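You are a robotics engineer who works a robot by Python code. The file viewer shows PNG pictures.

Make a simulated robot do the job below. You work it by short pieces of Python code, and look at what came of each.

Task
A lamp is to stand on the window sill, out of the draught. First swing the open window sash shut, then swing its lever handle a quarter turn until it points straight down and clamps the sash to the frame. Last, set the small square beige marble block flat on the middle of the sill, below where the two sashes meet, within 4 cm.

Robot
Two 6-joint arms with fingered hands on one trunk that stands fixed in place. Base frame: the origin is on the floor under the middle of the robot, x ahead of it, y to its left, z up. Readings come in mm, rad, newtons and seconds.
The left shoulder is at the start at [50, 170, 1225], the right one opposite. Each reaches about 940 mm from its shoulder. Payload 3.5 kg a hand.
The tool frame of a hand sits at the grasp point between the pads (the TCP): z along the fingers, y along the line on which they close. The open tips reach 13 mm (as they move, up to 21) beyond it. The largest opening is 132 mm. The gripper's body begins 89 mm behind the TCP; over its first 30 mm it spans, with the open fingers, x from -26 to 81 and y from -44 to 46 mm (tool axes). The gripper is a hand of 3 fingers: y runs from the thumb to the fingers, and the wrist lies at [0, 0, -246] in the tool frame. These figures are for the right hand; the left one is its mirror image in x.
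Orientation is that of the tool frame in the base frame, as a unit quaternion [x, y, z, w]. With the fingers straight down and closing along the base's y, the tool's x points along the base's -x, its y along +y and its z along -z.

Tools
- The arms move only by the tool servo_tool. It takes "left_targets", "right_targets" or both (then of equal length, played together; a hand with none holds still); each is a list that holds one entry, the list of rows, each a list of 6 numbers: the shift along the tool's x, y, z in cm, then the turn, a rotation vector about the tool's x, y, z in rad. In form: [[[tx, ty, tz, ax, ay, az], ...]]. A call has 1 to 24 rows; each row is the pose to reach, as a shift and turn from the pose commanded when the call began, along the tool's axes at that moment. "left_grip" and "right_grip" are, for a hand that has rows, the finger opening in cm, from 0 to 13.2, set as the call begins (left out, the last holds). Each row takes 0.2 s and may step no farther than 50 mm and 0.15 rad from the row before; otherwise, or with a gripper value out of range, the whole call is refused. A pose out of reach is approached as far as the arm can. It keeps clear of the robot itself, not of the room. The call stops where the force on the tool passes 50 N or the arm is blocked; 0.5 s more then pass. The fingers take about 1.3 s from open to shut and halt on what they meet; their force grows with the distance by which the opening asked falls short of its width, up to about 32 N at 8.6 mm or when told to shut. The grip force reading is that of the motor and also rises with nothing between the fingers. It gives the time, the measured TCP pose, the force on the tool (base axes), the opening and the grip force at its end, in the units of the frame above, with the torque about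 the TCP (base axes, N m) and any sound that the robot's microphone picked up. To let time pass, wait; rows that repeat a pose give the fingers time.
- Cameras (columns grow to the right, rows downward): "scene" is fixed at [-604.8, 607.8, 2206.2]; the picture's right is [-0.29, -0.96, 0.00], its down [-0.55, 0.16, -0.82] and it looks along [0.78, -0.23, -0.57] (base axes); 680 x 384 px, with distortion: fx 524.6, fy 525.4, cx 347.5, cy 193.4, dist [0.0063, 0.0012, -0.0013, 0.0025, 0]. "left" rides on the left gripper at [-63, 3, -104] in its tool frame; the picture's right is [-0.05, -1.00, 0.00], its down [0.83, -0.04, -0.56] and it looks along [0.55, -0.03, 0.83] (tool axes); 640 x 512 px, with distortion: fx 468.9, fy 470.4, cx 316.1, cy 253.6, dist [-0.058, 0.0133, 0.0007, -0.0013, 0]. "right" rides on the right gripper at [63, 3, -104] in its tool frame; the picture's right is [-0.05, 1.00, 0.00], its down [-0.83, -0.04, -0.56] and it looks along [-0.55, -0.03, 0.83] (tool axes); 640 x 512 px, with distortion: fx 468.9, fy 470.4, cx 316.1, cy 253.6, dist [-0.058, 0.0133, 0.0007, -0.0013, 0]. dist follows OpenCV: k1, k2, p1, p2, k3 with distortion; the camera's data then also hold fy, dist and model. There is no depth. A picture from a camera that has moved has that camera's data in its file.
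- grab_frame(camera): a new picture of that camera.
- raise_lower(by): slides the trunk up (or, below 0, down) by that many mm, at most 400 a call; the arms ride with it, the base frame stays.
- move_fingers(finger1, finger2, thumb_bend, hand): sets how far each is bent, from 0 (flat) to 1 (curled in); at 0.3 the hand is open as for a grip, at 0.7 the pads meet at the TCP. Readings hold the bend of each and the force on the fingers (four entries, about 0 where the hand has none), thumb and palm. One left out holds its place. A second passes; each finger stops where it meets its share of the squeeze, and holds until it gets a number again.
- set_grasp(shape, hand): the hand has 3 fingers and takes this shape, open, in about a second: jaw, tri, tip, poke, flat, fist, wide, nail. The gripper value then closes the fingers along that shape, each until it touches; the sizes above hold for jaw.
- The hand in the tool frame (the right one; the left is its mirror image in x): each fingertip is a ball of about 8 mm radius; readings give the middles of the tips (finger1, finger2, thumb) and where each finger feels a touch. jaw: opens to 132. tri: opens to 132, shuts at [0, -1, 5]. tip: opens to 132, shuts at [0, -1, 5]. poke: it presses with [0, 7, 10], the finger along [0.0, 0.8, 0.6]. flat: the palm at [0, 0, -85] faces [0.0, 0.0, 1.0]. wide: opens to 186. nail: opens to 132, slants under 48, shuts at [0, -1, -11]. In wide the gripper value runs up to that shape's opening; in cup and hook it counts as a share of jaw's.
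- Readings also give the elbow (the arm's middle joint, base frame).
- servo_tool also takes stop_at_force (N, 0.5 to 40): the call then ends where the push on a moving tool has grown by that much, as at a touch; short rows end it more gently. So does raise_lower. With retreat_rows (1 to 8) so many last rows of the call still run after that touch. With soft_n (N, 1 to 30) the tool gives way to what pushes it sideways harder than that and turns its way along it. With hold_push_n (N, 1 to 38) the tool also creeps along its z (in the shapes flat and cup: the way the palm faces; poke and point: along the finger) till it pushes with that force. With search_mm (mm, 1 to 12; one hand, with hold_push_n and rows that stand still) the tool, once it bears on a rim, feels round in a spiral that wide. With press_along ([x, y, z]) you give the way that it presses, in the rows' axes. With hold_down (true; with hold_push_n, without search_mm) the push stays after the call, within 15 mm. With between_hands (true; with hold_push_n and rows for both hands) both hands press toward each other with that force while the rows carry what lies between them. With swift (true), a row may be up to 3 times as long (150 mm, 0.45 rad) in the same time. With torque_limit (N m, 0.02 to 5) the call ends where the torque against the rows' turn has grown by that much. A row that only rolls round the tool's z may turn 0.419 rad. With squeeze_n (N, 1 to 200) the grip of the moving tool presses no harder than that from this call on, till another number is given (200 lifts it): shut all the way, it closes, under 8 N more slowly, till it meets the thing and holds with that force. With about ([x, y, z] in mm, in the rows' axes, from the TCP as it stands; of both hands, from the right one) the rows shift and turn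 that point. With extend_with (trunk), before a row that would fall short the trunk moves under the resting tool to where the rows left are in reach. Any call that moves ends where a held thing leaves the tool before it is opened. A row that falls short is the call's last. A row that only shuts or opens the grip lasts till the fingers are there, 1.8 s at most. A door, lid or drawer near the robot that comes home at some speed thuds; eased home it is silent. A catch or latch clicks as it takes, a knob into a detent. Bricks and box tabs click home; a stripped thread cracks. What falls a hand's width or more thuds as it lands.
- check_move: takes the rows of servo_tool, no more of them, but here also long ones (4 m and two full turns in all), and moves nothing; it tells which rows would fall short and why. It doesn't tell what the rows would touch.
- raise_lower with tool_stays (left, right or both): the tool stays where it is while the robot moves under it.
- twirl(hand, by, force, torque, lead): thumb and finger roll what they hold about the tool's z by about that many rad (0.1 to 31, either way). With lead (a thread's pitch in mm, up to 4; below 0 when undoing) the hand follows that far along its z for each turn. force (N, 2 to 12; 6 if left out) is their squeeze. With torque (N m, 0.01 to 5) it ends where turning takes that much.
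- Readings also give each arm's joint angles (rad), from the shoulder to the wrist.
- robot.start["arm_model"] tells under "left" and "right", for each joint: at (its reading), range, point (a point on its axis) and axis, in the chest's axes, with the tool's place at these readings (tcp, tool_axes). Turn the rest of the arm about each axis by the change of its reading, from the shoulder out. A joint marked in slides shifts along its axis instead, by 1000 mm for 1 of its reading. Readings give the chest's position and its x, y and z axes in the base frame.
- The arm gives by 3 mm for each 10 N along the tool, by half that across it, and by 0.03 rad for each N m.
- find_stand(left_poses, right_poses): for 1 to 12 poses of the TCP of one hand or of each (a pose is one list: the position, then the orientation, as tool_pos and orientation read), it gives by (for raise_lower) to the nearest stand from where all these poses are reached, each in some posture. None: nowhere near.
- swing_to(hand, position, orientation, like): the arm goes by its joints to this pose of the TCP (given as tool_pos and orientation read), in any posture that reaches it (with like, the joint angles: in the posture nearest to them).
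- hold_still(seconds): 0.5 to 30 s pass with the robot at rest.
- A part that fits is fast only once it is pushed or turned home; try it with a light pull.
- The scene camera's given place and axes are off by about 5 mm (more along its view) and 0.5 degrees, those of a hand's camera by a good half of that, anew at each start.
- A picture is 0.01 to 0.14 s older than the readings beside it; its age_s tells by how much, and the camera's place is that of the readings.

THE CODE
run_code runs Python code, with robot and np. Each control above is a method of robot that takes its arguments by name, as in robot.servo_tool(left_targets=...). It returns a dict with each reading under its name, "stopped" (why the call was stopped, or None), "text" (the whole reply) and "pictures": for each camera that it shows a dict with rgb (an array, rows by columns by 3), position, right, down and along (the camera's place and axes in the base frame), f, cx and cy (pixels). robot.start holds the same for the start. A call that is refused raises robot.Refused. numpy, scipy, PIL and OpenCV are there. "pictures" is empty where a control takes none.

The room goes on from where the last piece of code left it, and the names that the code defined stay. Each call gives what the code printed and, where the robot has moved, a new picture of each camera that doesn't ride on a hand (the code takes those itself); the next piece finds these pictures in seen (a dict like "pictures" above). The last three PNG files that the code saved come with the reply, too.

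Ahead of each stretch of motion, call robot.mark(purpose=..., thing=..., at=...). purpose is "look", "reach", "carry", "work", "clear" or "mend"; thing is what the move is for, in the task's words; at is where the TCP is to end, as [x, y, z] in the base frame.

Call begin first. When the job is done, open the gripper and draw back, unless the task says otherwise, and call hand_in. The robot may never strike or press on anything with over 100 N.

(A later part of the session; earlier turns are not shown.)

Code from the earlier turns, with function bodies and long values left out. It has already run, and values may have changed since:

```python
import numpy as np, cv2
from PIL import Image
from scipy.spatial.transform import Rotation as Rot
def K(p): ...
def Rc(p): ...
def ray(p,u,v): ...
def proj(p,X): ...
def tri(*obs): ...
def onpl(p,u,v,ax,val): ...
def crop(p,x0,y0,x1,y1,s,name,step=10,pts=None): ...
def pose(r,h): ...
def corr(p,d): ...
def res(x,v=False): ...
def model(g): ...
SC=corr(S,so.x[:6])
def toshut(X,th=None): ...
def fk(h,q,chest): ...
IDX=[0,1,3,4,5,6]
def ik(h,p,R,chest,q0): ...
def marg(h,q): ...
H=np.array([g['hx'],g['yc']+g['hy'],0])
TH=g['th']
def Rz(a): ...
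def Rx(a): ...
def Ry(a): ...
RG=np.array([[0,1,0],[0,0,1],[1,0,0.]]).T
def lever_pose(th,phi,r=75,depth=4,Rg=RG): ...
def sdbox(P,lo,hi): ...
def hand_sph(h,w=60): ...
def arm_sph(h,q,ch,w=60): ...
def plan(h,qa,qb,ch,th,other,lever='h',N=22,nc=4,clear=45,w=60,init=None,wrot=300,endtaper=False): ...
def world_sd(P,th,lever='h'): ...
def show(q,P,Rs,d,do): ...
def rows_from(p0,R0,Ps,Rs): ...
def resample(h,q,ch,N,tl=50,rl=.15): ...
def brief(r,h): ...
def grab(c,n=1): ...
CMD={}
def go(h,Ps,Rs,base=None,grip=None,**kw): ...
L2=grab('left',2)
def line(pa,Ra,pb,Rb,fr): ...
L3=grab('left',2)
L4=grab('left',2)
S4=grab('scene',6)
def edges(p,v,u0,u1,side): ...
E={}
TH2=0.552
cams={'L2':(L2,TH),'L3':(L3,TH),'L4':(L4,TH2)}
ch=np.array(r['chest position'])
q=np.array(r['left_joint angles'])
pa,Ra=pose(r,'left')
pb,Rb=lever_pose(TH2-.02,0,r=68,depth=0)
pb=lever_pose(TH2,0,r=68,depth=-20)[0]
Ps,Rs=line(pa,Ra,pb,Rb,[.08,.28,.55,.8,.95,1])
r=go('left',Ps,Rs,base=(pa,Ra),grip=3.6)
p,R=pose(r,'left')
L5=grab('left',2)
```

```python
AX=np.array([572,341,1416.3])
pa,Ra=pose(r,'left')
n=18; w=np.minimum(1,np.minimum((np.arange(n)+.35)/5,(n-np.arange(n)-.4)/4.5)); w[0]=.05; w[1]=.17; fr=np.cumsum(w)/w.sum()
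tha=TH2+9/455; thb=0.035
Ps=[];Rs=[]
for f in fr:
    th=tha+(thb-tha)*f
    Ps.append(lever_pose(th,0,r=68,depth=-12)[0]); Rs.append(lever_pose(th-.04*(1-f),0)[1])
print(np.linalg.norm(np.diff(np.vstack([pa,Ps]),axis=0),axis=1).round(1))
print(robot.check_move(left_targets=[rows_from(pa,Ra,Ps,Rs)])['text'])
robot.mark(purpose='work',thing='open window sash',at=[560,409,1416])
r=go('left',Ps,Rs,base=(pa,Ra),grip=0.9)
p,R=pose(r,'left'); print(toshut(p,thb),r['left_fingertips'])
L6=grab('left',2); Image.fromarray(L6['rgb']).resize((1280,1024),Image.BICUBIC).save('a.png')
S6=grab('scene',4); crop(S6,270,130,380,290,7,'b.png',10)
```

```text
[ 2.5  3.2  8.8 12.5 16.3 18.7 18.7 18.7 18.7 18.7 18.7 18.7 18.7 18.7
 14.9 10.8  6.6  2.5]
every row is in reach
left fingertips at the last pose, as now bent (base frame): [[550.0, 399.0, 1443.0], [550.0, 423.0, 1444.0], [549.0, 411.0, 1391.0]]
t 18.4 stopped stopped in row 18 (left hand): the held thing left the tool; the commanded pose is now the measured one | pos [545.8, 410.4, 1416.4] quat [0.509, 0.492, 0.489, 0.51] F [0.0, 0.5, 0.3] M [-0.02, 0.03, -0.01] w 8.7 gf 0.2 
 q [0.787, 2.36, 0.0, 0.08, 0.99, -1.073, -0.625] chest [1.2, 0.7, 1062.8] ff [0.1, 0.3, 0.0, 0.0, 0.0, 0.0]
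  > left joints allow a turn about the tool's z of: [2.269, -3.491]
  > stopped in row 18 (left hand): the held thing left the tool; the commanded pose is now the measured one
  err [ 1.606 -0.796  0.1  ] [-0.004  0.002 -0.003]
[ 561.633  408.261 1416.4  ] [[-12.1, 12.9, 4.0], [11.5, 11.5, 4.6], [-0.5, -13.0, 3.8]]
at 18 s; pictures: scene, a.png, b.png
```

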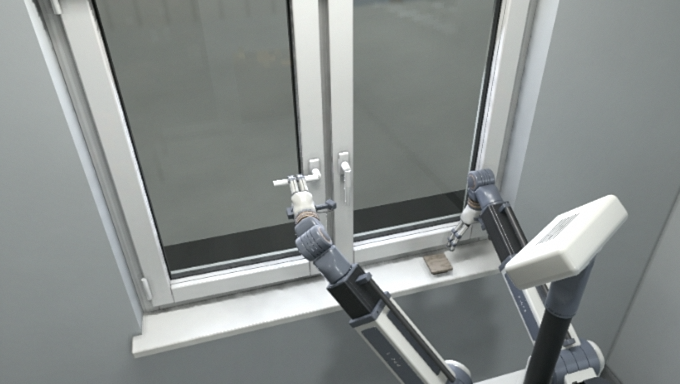

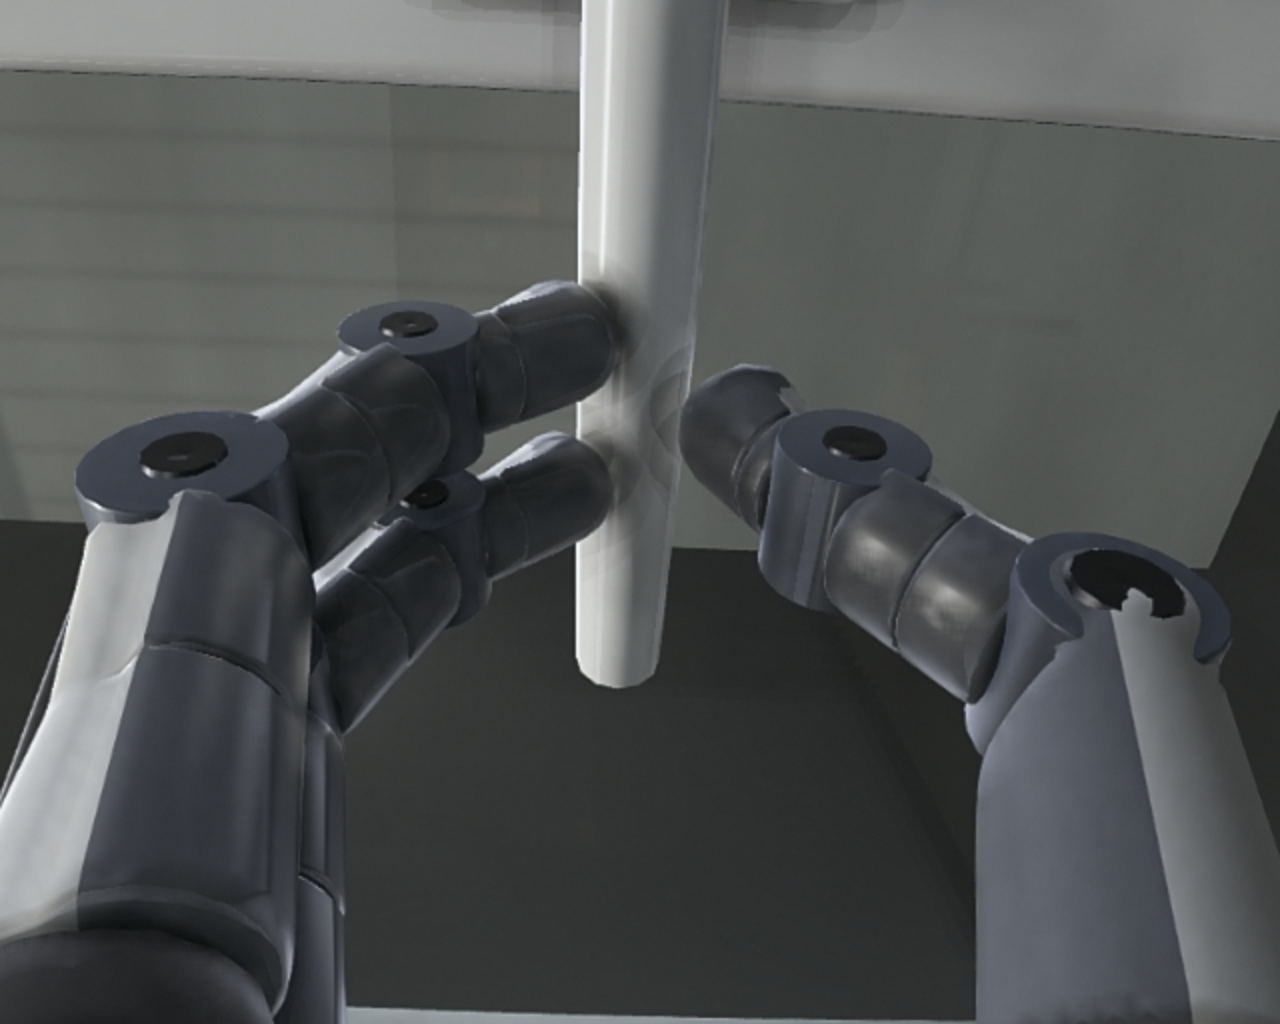

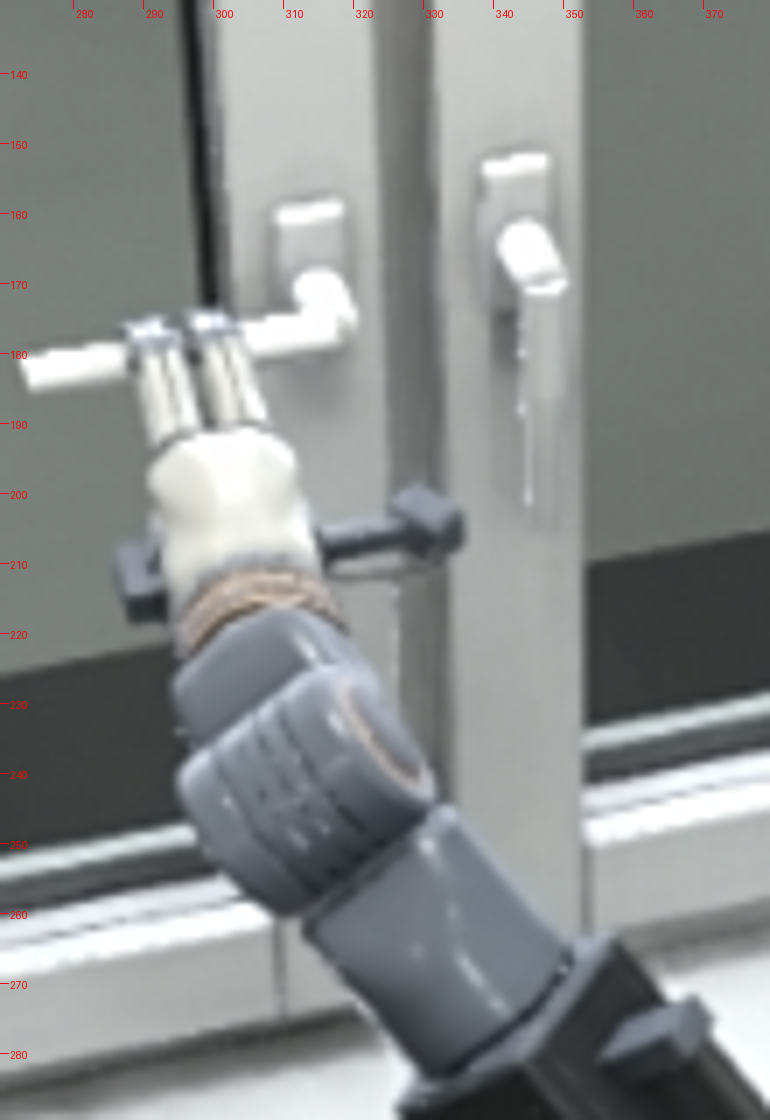

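```python
for th in (0,.01,.02,.03): print(th,proj(SC,H+Rz(-th)@(np.array([606.5,341,1447.4])-H)))
pa,Ra=pose(r,'left')
pb=np.array([570,409,1416.6]); 
Ps,Rs=line(pa,Ra,pb,RG,np.linspace(0,1,9)[1:]); Rs=line(pa,Ra,pb,RG,[.3,.6,.85,1,1,1,1,1])[1]
r=go('left',Ps,Rs,base=(pa,Ra),stop_at_force=12)
p,R=pose(r,'left'); print(r['left_fingertips'])
L7=grab('left',2); Image.fromarray(L7['rgb']).resize((1280,1024),Image.BICUBIC).save('a.png')
S7=grab('scene',4); crop(S7,270,130,380,290,7,'b.png',10)
```

```text
0 [[313.354 158.856]]
0.01 [[313.767 159.807]]
0.02 [[314.164 160.767]]
0.03 [[314.545 161.736]]
t 20.5 stopped None | pos [569.2, 407.8, 1417.7] quat [0.501, 0.498, 0.501, 0.5] F [-2.8, 0.1, 3.3] M [-0.03, 0.01, -0.01] w 10.0 gf 0.0 
 q [0.719, 2.347, 0.0, 0.086, 0.895, -1.004, -0.593] chest [0.9, 0.6, 1062.8] ff [2.8, 2.2, 0.1, 0.1, 2.5, 0.0]
  > left joints allow a turn about the tool's z of: [2.269, -3.491]
  err [-0.8 -1.2  1.1] [ 0.004 -0.002 -0.002]
[[-11.5, 14.2, 5.7], [12.4, 14.9, 5.8], [-0.2, -14.6, 4.7]]
at 21 s; pictures: scene, a.png, b.png
```

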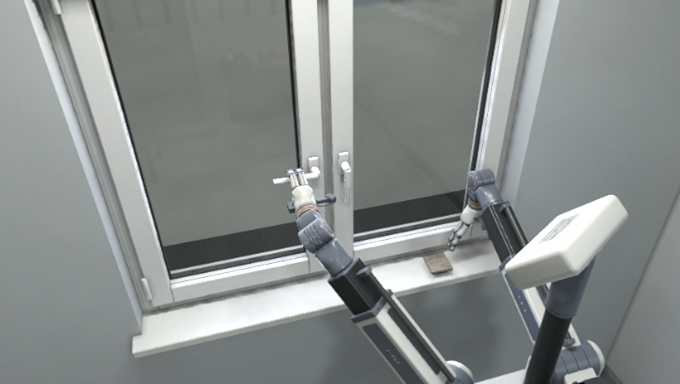

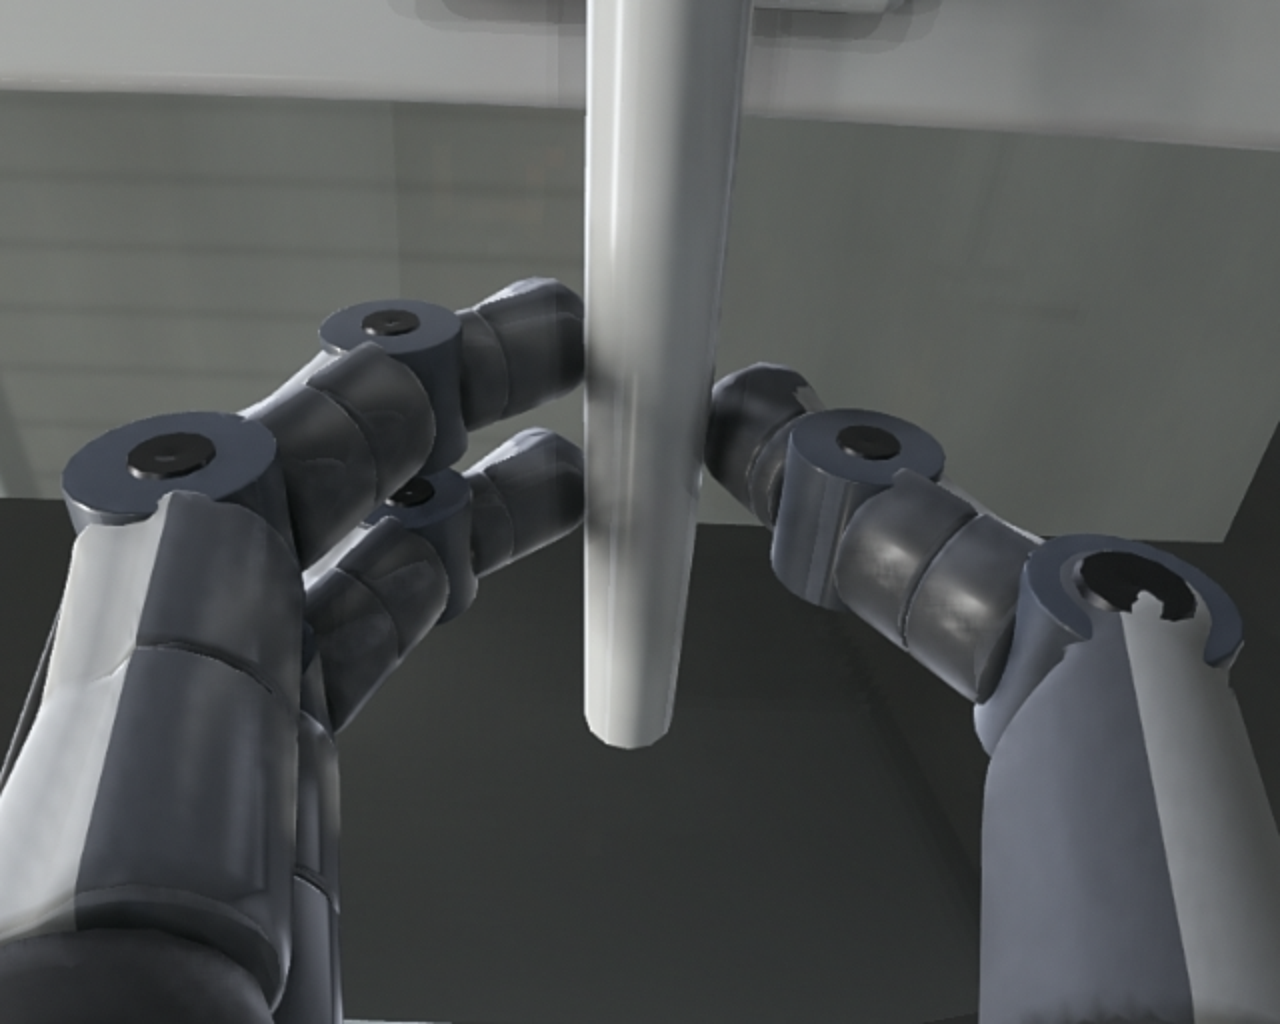

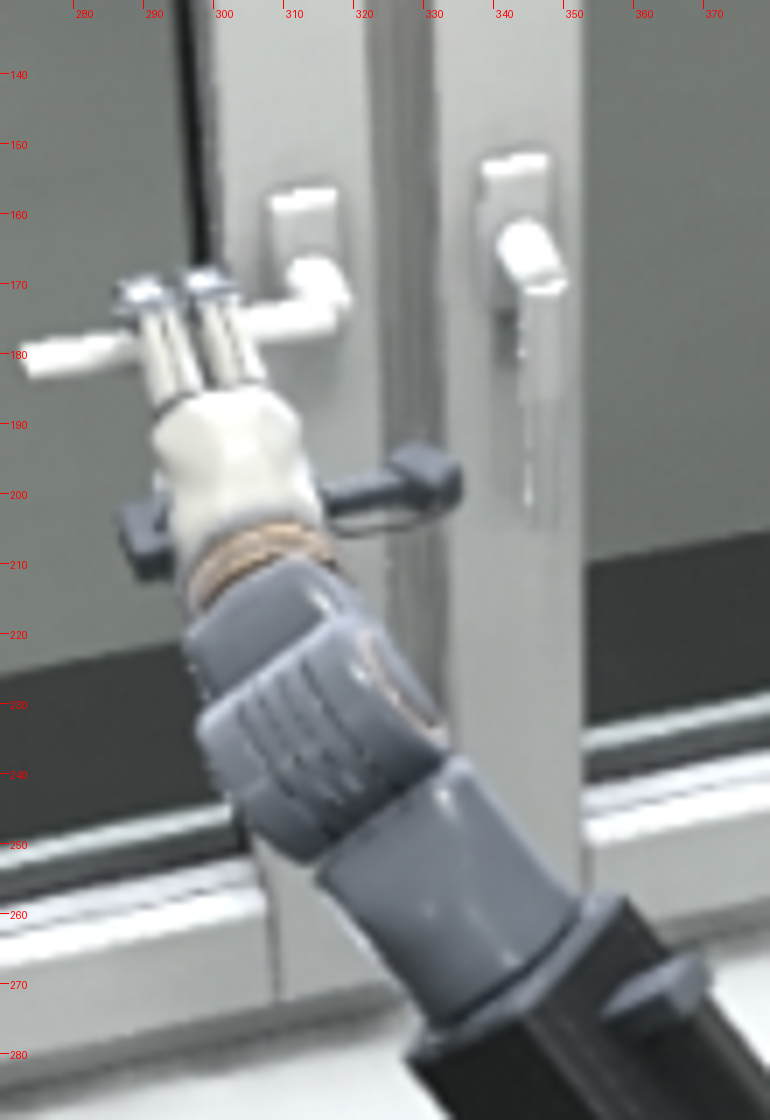

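```python
AX=np.array([572,342,1416.3])
pa,Ra=CMD['left']; pm,Rm=pose(r,'left')
n=14; w=np.ones(n); w[0]=.5; w[-1]=.6; fr=np.cumsum(w)/w.sum()
r0=pa[1]-AX[1]
Ps=[np.array([pa[0],AX[1],AX[2]])+Rx(-f*np.pi/2)@np.array([0,r0,0]) for f in fr]; Rs=[Rx(-f*np.pi/2)@RG for f in fr]
print(robot.check_move(left_targets=[rows_from(pa,Ra,Ps,Rs)])['text'])
robot.mark(purpose='work',thing='lever handle',at=[float(v) for v in Ps[-1]])
r=go('left',Ps,Rs,stop_at_force=28)
p,R=pose(r,'left'); print(r['left_fingertips'],np.degrees(np.arctan2(AX[2]-p[2],p[1]-AX[1])))
L8=grab('left',2); Image.fromarray(L8['rgb']).resize((1280,1024),Image.BICUBIC).save('a.png')
S8=grab('scene',4); crop(S8,270,130,380,290,7,'b.png',10)
```

```text
every row is in reach
left fingertips at the last pose, as now bent (base frame): [[575.0, 357.0, 1361.0], [575.0, 357.0, 1337.0], [574.0, 327.0, 1349.0]]
t 22.3 stopped stopped in row 5 (left hand): the force on the tool changed by as much as was asked; the commanded pose now lies on the row's line, as far along as the tool got | pos [565.6, 404.8, 1415.5] quat [0.406, 0.562, 0.425, 0.582] F [1.8, 4.3, 26.7] M [0.21, -0.12, 0.06] w 10.5 gf 0.0 
 q [0.709, 2.335, 0.0, 0.075, 0.913, -0.956, -0.295] chest [-0.7, 0.2, 1063.3] ff [9.6, 18.2, 0.0, 0.1, 1.8, 0.1]
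  > left joints allow a turn about the tool's z of: [2.618, -3.316]
  > stopped in row 5 (left hand): the force on the tool changed by as much as was asked; the commanded pose now lies on the row's line, as far along as the tool got
  err [-4.4 62.8 66.2] [ 1.256 -0.03   0.029]
[[-11.8, 12.7, 5.8], [12.2, 19.7, 7.0], [-0.2, -14.2, 3.8]] 0.7298430640240611
at 22 s; pictures: scene, a.png, b.png
```

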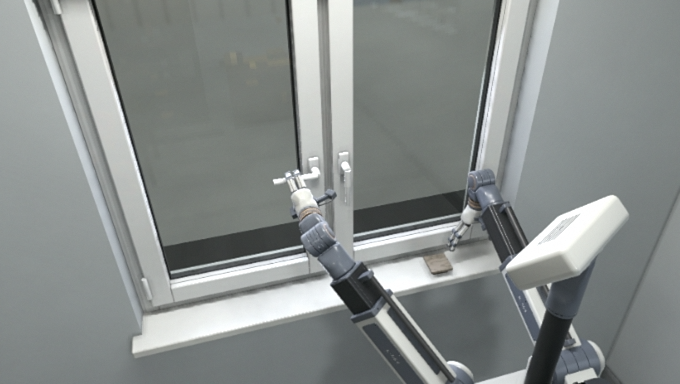

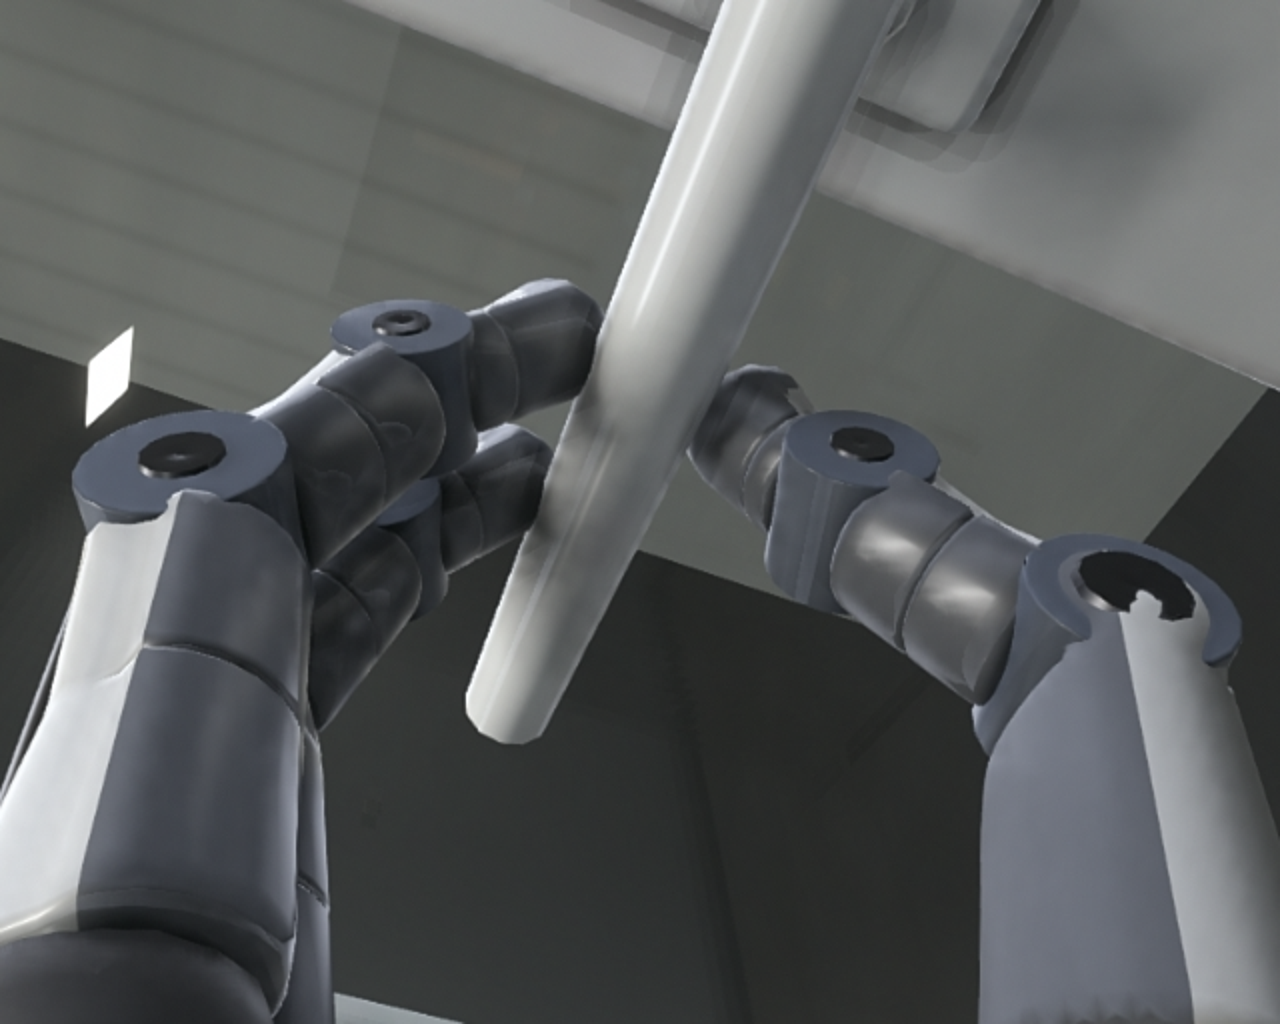

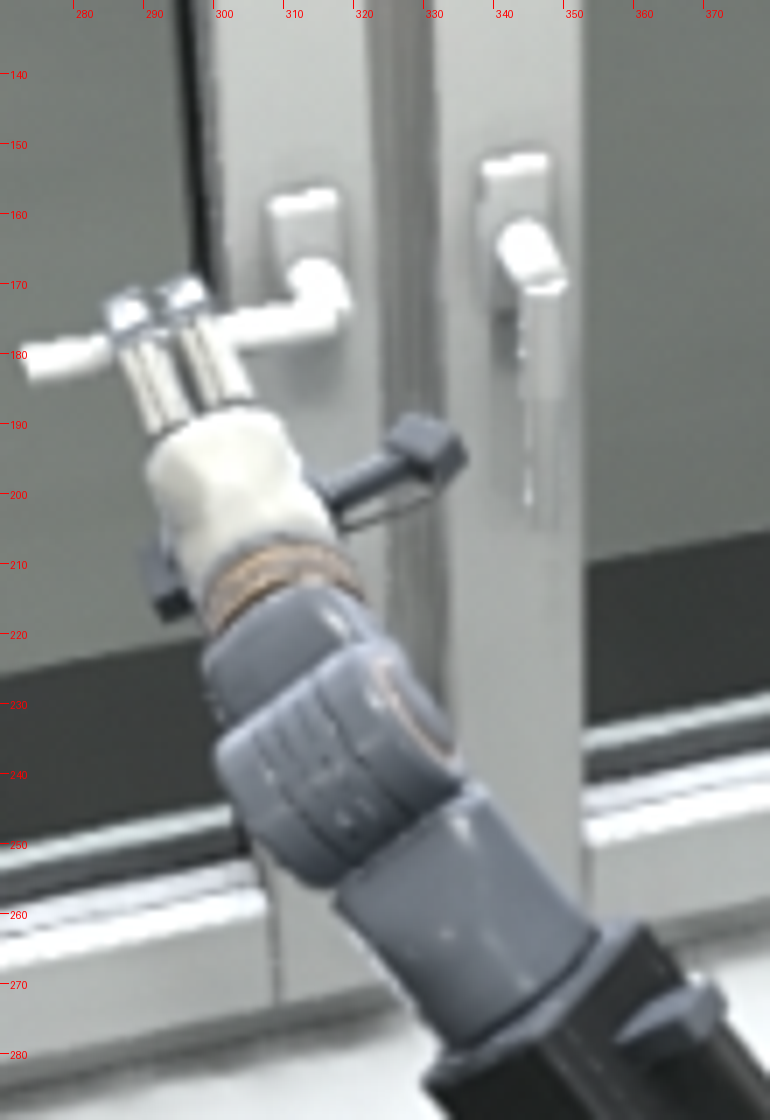

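```python
S8=grab('scene',12)
from scipy.ndimage import map_coordinates
def vprof(p,X0,X1,n,dz):
    # profile along z on the plane x=616.5, averaged along y
    img=p['rgb'].astype(float).mean(2); out=[]
    ys=np.linspace(X0,X1,n)
    for z in dz:
        uv=proj(SC,np.c_[np.full(n,616.5),ys,np.full(n,z)]); out.append(map_coordinates(img,[uv[:,1],uv[:,0]],order=3).mean())
    return np.array(out)
zz=np.arange(1000,1125,.5)
import matplotlib; matplotlib.use('Agg'); import matplotlib.pyplot as plt
plt.figure(figsize=(13,7))
for a,b in [(740,790),(640,690),(540,590),(440,490),(380,430),(160,215),(90,140),(10,60),(-70,-20)]:
    pr=vprof(S8,a,b,40,zz); plt.plot(zz,pr,label=str((a,b))); d=np.gradient(pr)
    def pk(lo,hi,s):
        m=(zz>lo)&(zz<hi); w=np.maximum(s*d[m],0)**3; return round(float((zz[m]*w).sum()/w.sum()),2)
    print((a,b),pk(1008,1030,1),pk(1065,1090,1),pk(1098,1124,-1))
plt.legend();plt.savefig('a.png')
for nm,pc,uv in [('L7',L7,(314,373)),('L8',L8,(252,370))]:
    o,d=ray(pc,*uv); print(nm,[ (o+d*(x-o[0])/d[0]).round(1) for x in (568,572)])
for nm,pc,uvs in [('L7',L7,[(0,45),(290,53),(639,75)]),('L8',L8,[(175,1),(335,65),(639,194)])]:
    for uv in uvs:
        o,d=ray(pc,*uv); print(nm,[ (o+d*(x-o[0])/d[0]).round(1) for x in (612,616,620)])
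```

```text
Traceback (most recent call last):
  File "code27", line 12, in <module>
    import matplotlib; matplotlib.use('Agg'); import matplotlib.pyplot as plt
    ^^^^^^^^^^^^^^^^^
ModuleNotFoundError: No module named 'matplotlib'
at 22 s; pictures: none, as the robot has not moved
```

```python
for a,b in [(740,790),(640,690),(540,590),(440,490),(380,430),(160,215),(90,140),(10,60),(-70,-20)]:
    pr=vprof(S8,a,b,40,zz); d=np.gradient(pr)
    def pk(lo,hi,s):
        m=(zz>lo)&(zz<hi); w=np.maximum(s*d[m],0)**3; return round(float((zz[m]*w).sum()/w.sum()),2)
    print((a,b),pk(1008,1030,1),pk(1065,1090,1),pk(1098,1124,-1), pr[::6].round().astype(int).tolist())
for nm,pc,uv in [('L7',L7,(314,373)),('L8',L8,(252,370))]:
    o,d=ray(pc,*uv); print(nm,[ (o+d*(x-o[0])/d[0]).round(1) for x in (568,572)])
for nm,pc,uvs in [('L7',L7,[(0,45),(290,53),(639,75)]),('L8',L8,[(175,1),(335,65),(639,194)])]:
    for uv in uvs:
        o,d=ray(pc,*uv); print(nm,[ (o+d*(x-o[0])/d[0]).round(1) for x in (612,616,620)])
# rectified view on the sash plane
yy,z2=np.meshgrid(np.arange(900,-320,-1.),np.arange(1150,950,-.5))
uv=proj(SC,np.c_[np.full(yy.size,616.5),yy.ravel(),z2.ravel()]).reshape(*yy.shape,2).astype(np.float32)
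Image.fromarray(cv2.remap(S8['rgb'],uv[...,0],uv[...,1],cv2.INTER_CUBIC)).save('a.png')
crop(S8,260,140,360,215,12,'b.png',5)
```

```text
(740, 790) 1015.1 1071.94 1107.06 [104, 115, 121, 122, 129, 152, 175, 183, 183, 183, 182, 182, 182, 182, 182, 183, 183, 183, 183, 183, 182, 181, 180, 190, 215, 239, 250, 251, 251, 236, 203, 205, 232, 236, 231, 196, 117, 63, 66, 78, 78, 75]
(640, 690) 1014.84 1071.91 1107.07 [103, 113, 118, 120, 130, 154, 177, 185, 184, 184, 184, 183, 183, 183, 183, 183, 184, 184, 184, 184, 183, 182, 181, 192, 220, 248, 255, 254, 256, 246, 218, 219, 243, 250, 243, 208, 130, 75, 78, 90, 90, 87]
(540, 590) 1014.75 1071.62 1106.78 [101, 114, 119, 121, 131, 154, 176, 183, 182, 182, 182, 182, 181, 182, 182, 182, 182, 182, 182, 181, 181, 180, 178, 190, 221, 249, 255, 254, 257, 241, 210, 215, 240, 243, 236, 197, 117, 69, 75, 86, 85, 82]
(440, 490) 1014.36 1071.39 1106.89 [101, 113, 118, 122, 134, 158, 178, 184, 183, 182, 182, 181, 180, 181, 181, 181, 182, 182, 182, 181, 180, 178, 178, 191, 224, 251, 255, 254, 257, 242, 211, 216, 239, 242, 236, 198, 120, 69, 75, 88, 88, 85]
(380, 430) 1014.35 1071.67 1106.62 [93, 103, 106, 107, 120, 145, 167, 173, 172, 171, 170, 170, 170, 171, 171, 171, 172, 172, 171, 170, 169, 167, 167, 180, 215, 247, 254, 253, 255, 236, 198, 198, 220, 223, 217, 177, 101, 57, 61, 71, 70, 70]
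(160, 215) 1015.69 1072.38 1108.0 [90, 100, 108, 115, 126, 142, 161, 174, 179, 180, 180, 179, 179, 180, 180, 180, 180, 180, 179, 179, 178, 177, 176, 183, 212, 244, 255, 254, 256, 251, 223, 209, 231, 245, 242, 219, 153, 85, 70, 83, 88, 85]
(90, 140) 1016.39 1072.7 1107.91 [112, 118, 123, 125, 129, 144, 167, 181, 183, 182, 182, 182, 182, 182, 183, 183, 182, 182, 182, 181, 180, 179, 177, 182, 208, 241, 255, 254, 257, 254, 225, 214, 239, 254, 252, 226, 155, 84, 66, 77, 83, 80]
(10, 60) 1016.14 1073.53 1108.05 [89, 93, 97, 100, 106, 126, 153, 168, 171, 169, 168, 167, 167, 167, 167, 167, 166, 166, 167, 167, 166, 165, 163, 168, 191, 226, 250, 255, 257, 252, 222, 208, 232, 249, 246, 220, 155, 87, 66, 76, 82, 80]
(-70, -20) 1016.71 1073.64 1108.19 [85, 93, 96, 95, 98, 114, 139, 157, 160, 159, 158, 158, 158, 159, 160, 160, 160, 161, 161, 161, 161, 160, 159, 165, 187, 218, 241, 252, 255, 244, 213, 202, 224, 239, 238, 216, 154, 89, 64, 70, 75, 73]
L7 [array([ 568. ,  459.9, 1416.2]), array([ 572. ,  464.3, 1416. ])]
L8 [array([ 568. ,  461.5, 1415.3]), array([ 572. ,  465.9, 1414.7])]
L7 [array([ 612. ,  372.9, 1514.1]), array([ 616. ,  373.6, 1516.6]), array([ 620. ,  374.4, 1519.2])]
L7 [array([ 612. ,  372.4, 1427.3]), array([ 616. ,  373.1, 1427.4]), array([ 620. ,  373.8, 1427.6])]
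L7 [array([ 612. ,  372.3, 1319. ]), array([ 616. ,  373. , 1316.2]), array([ 620. ,  373.8, 1313.5])]
L8 [array([ 612. ,  373.7, 1472.1]), array([ 616. ,  374.5, 1473.1]), array([ 620. ,  375.2, 1474.2])]
L8 [array([ 612. ,  373.6, 1422.5]), array([ 616. ,  374.3, 1422.2]), array([ 620. ,  375. , 1421.9])]
L8 [array([ 612. ,  373. , 1307.8]), array([ 616. ,  373.7, 1304.4]), array([ 620. ,  374.4, 1301. ])]
at 22 s; pictures: a.png, b.png
```

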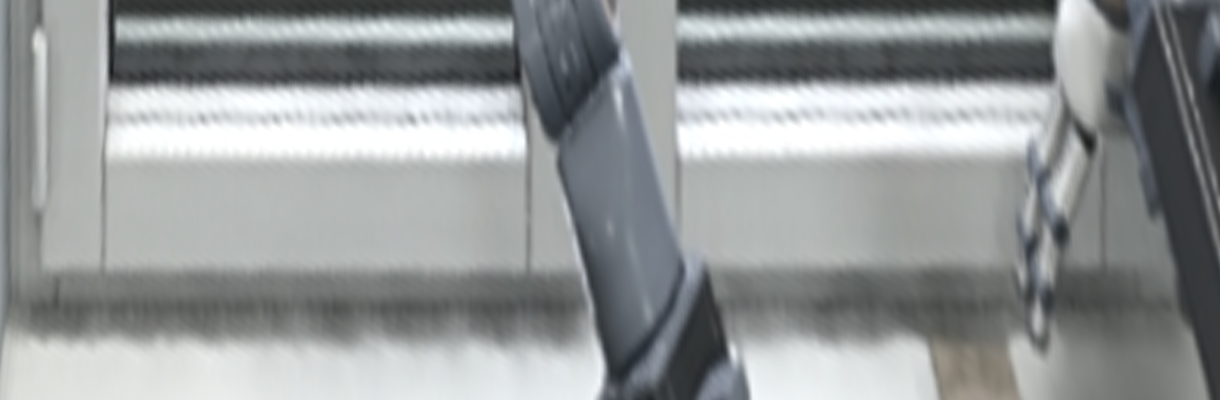

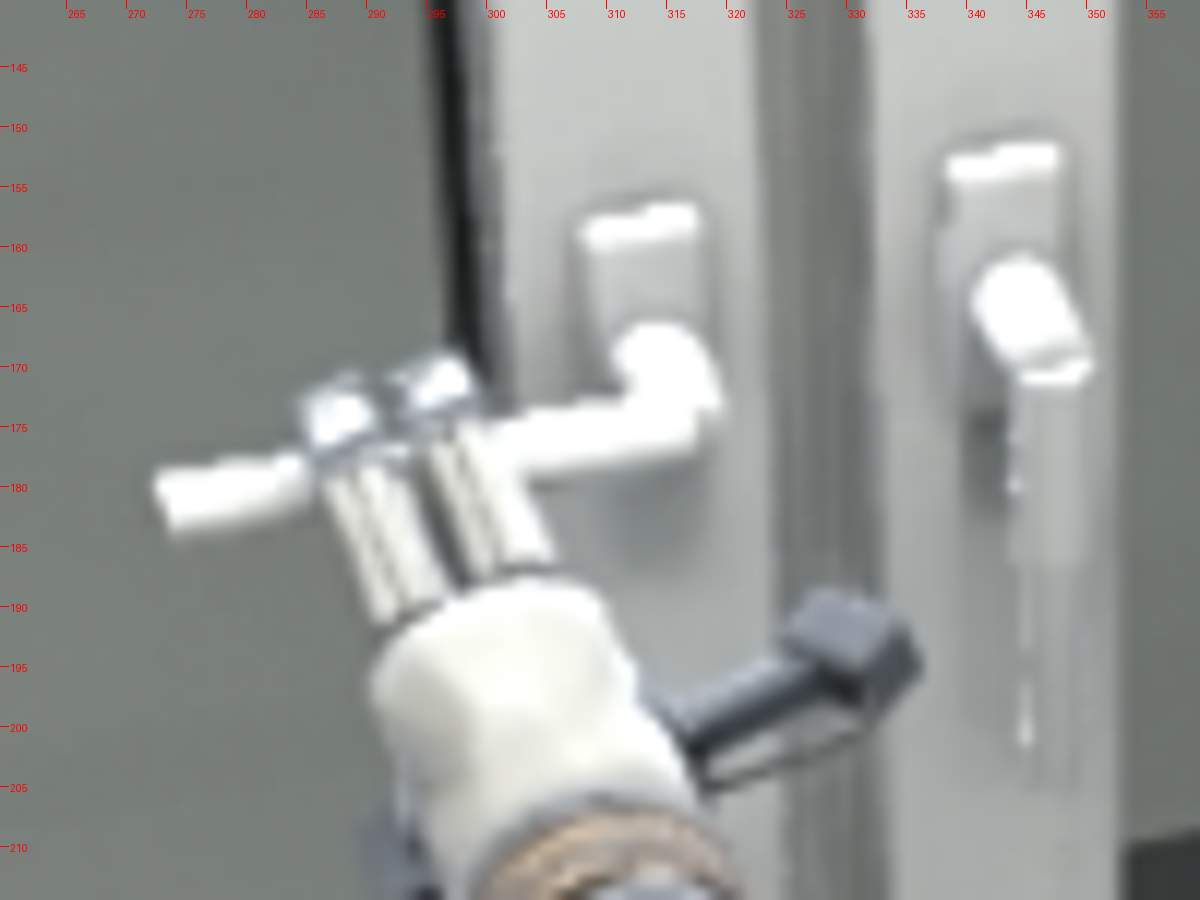

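```python
import re
def cmdpose(h,r):
    def tips(row):
        t=robot.check_move(**{h+'_targets':[[row]]})['text']
        s=[l for l in t.splitlines() if 'fingertips' in l and h in l][0]; return np.array(eval(s[s.index('[['):])).mean(0)
    c0=tips([0,0,0,0,0,0]); A=np.array([(tips([*(np.eye(3)[i]*-100),0,0,0])-c0)/-1000 for i in range(3)]).T
    U,_,Vt=np.linalg.svd(A); A=U@Vt
    return c0-A@np.mean(r[h+'_fingertips'],0),A
pc,Rc_=cmdpose('left',r); print(pc,Rot.from_matrix(Rc_@RG.T).as_rotvec(),pose(r,'left')[0])
```

```text
[ 569.267  404.338 1405.811] [-0.324 -0.023 -0.004] [ 565.6  404.8 1415.5]
at 22 s; pictures: scene
```

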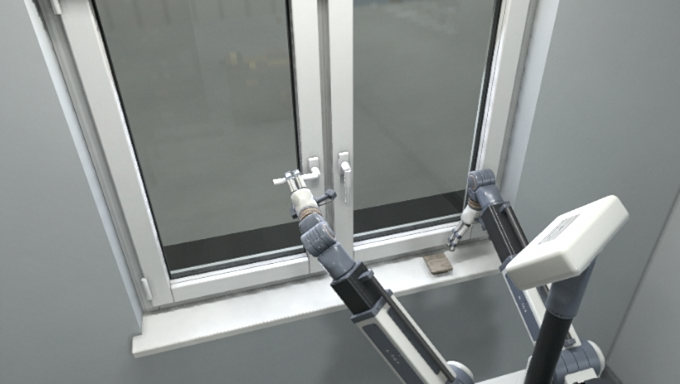

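```python
BETA=.21; RB=Ry(BETA)@RG; print(RB[:,2])
bar=np.array([572,442,1416.3]); zt=RB[:,2]
pre=bar-22*zt
Ps=[np.array(v,float) for v in [(569,406,1413),(566,412,1418),(560,423,1419.5),(554,435,1420.6),pre]]
Rs=[Rx(-a)@Ry(b)@RG for a,b in [(.22,.0),(.11,.06),(.03,.13),(0,.19),(0,BETA)]]
robot.mark(purpose='mend',thing='lever handle',at=[float(v) for v in pre])
r=go('left',Ps,Rs,base=(pc,Rc_),grip=2.6)
def sashgap():
    Sx=grab('scene',8); out=[]
    for a,b in [(740,790),(540,590),(440,490),(380,430),(160,215),(10,60)]:
        pr=vprof(Sx,a,b,40,zz); d=np.gradient(pr)
        def pk(lo,hi,s):
            m=(zz>lo)&(zz<hi); w=np.maximum(s*d[m],0)**3; return float((zz[m]*w).sum()/w.sum())
        out.append(round(np.mean([pk(1008,1030,1),pk(1065,1090,1),pk(1098,1124,-1)])-1065,2))
    print('rail offsets',out); return Sx
sashgap()
L9=grab('left',2); Image.fromarray(L9['rgb']).resize((1280,1024),Image.BICUBIC).save('a.png')
```

```text
[ 0.978  0.    -0.208]
t 23.8 stopped None | pos [552.0, 442.0, 1419.3] quat [0.549, 0.548, 0.446, 0.446] F [0.1, -0.4, 0.6] M [0.0, 0.0, 0.02] w 25.1 gf 0.1 
 q [0.808, 2.396, 0.0, 0.134, 0.84, -1.257, -0.543] chest [1.6, 1.1, 1063.9] ff [0.0, 0.0, 0.1, 0.0, 0.0, 0.0]
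  > left joints allow a turn about the tool's z of: [2.443, -3.491]
  err [ 1.517  0.    -1.586] [ 0.001 -0.005 -0.001]
rail offsets [np.float64(-1.81), np.float64(4.42), np.float64(9.84), np.float64(5.47), np.float64(0.87), np.float64(0.94)]
at 24 s; pictures: scene, a.png
```

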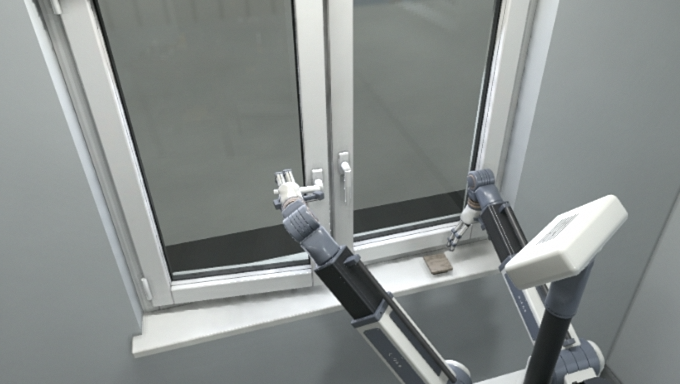

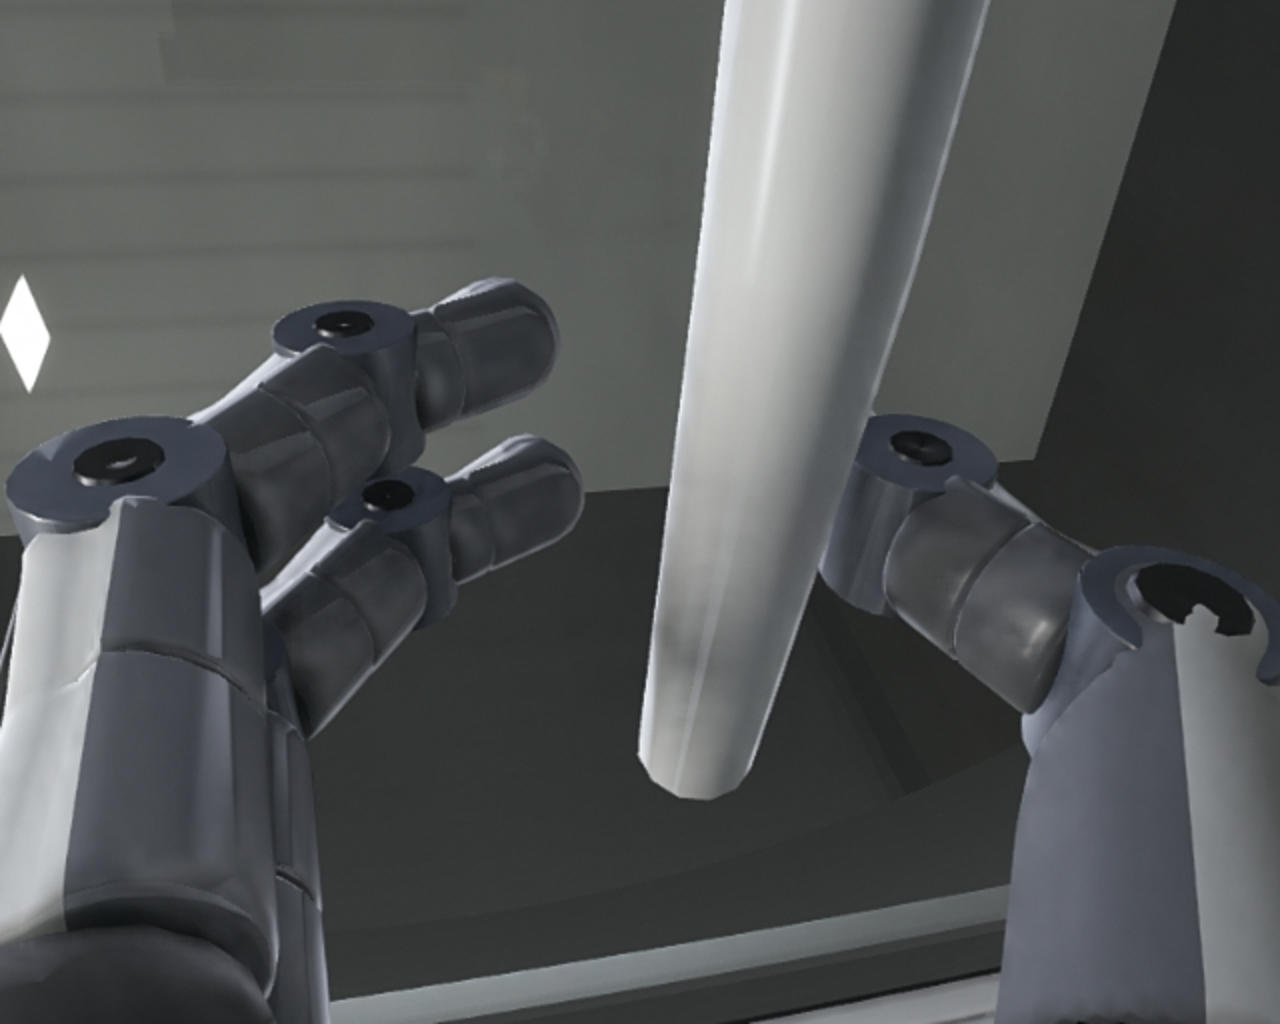

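```python
S9=grab('scene',6); crop(S9,260,150,360,225,12,'a.png',5)
L9b=grab('left',1); print(np.abs(L9b['rgb'].astype(float)-L9['rgb']).mean())
for th in (.08,.09,.1,.11,.12,.13):
    o,d=ray(L9,348,398); o=toshut(o,th); d=Rz(th)@d
    print(th,proj(SC,H+Rz(-th)@(np.array([606.5,341,1447.4])-H)),(o+d*(568-o[0])/d[0]).round(1))
```

```text
5.8885009765625
0.08 [[316.198 166.698]] [ 568.   489.1 1410.3]
0.09 [[316.477 167.715]] [ 568.   482.8 1411.9]
0.1 [[316.739 168.74 ]] [ 568.   476.3 1413.6]
0.11 [[316.983 169.773]] [ 568.   469.5 1415.4]
0.12 [[317.209 170.814]] [ 568.   462.5 1417.2]
0.13 [[317.417 171.864]] [ 568.   455.2 1419.1]
at 24 s; pictures: a.png
```

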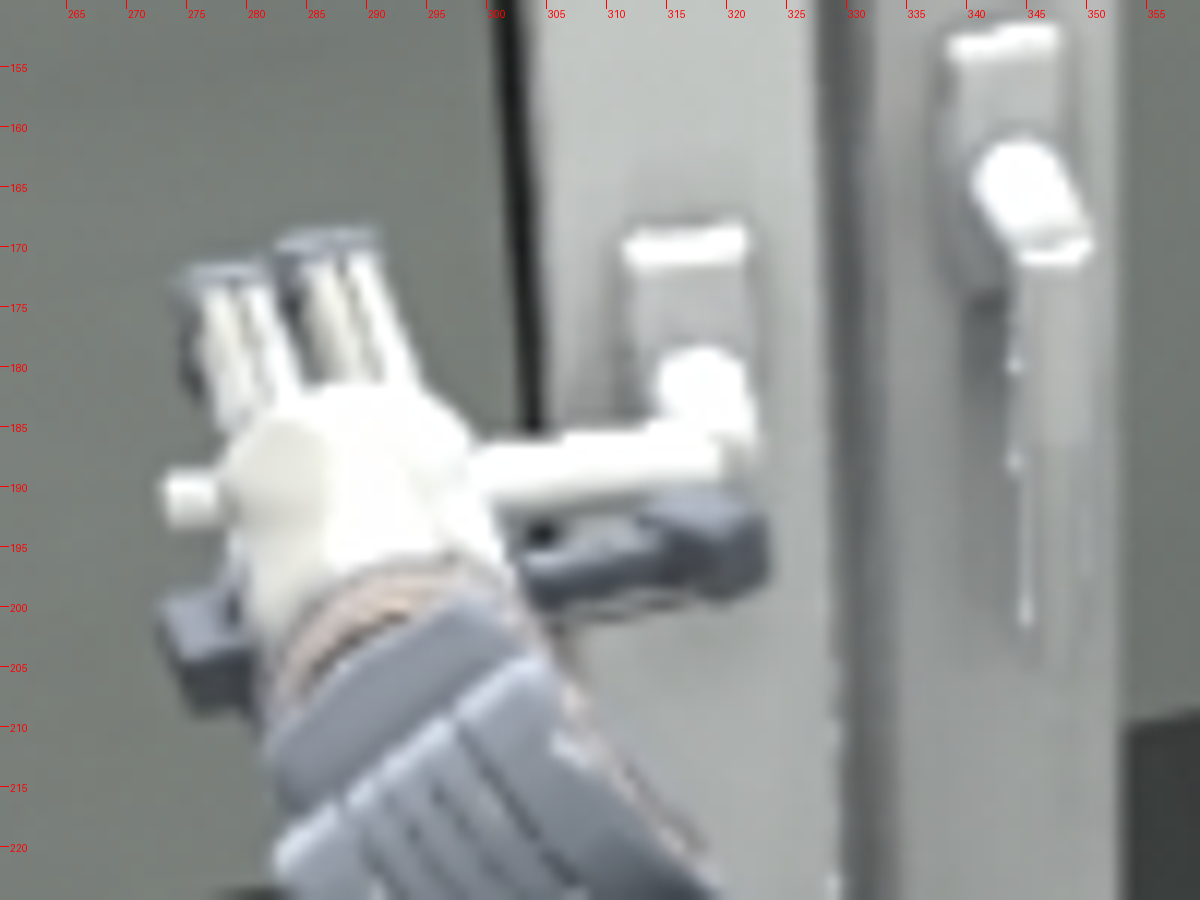

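```python
def notch(th,phi,zb,beta,rr=100):
    R=Rx(-phi)@Ry(beta)@RG; p=AX+Rx(-phi)@np.array([0,rr,0])-zb*R[:,2]
    return H+Rz(-th)@(p-H),Rz(-th)@R
TH3=.119
pa,Ra=pose(r,'left'); ch=np.array(r['chest position']); q=np.array(r['left_joint angles'])
pb,Rb=notch(TH3,0,23,.11)
for a in [(TH3,0,23,.11),(.06,0,15,.15),(0,0,15,.19),(0,.5,15,.2),(0,1.1,15,.2),(0,1.57,15,.2),(0,1.72,15,.2)]:
    p_,R_=notch(*a); q=ik('left',p_,R_,ch,q); print(a,p_.round(),q[IDX],marg('left',q).min().round(3))
Ps,Rs=line(pa,Ra,pb,Rb,[.12,.42,.75,.94,1])
print(robot.check_move(left_targets=[rows_from(pa,Ra,Ps,Rs)])['text'])
robot.mark(purpose='mend',thing='open window sash',at=[float(v) for v in pb])
r=go('left',Ps,Rs,base=(pa,Ra),grip=4.2)
L10=grab('left',2); Image.fromarray(L10['rgb']).resize((1280,1024),Image.BICUBIC).save('a.png')
```

```text
(0.119, 0, 23, 0.11) [ 500.  453. 1419.] [ 0.985  2.366  0.113  1.15  -1.334 -0.698] 0.042
(0.06, 0, 15, 0.15) [ 532.  446. 1419.] [ 0.882  2.376  0.122  0.991 -1.271 -0.627] 0.033
(0, 0, 15, 0.19) [ 557.  442. 1419.] [ 0.796  2.384  0.132  0.84  -1.23  -0.548] 0.025
(0, 0.5, 15, 0.2) [ 557.  431. 1371.] [ 0.818  2.302  0.102  0.973 -1.235 -0.166] 0.102
(0, 1.1, 15, 0.2) [ 557.  390. 1329.] [ 0.78   2.224  0.05   1.095 -1.16   0.32 ] 0.05
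(0, 1.57, 15, 0.2) [ 557.  345. 1316.] [ 0.698  2.198  0.008  1.133 -1.043  0.747] 0.008
(0, 1.72, 15, 0.2) [ 557.  330. 1317.] [ 0.663  2.199 -0.003  1.128 -0.996  0.897] -0.003
every row is in reach
left fingertips at the last pose, as now bent (base frame): [[504.0, 440.0, 1440.0], [505.0, 464.0, 1438.0], [499.0, 452.0, 1398.0]]
t 25.2 stopped None | pos [498.3, 452.7, 1420.4] quat [0.556, 0.497, 0.442, 0.498] F [0.4, 0.2, -1.0] M [0.01, 0.01, 0.01] w 41.6 gf 0.0 
 q [0.988, 2.375, 0.0, 0.115, 1.145, -1.339, -0.686] chest [1.6, 1.1, 1063.9] ff [0.0, 0.0, 0.0, 0.1, 0.0, 0.0]
  > left joints allow a turn about the tool's z of: [2.269, -3.665]
  err [-1.482 -0.066  1.575] [-0.003  0.003  0.004]
at 25 s; pictures: scene, a.png
```

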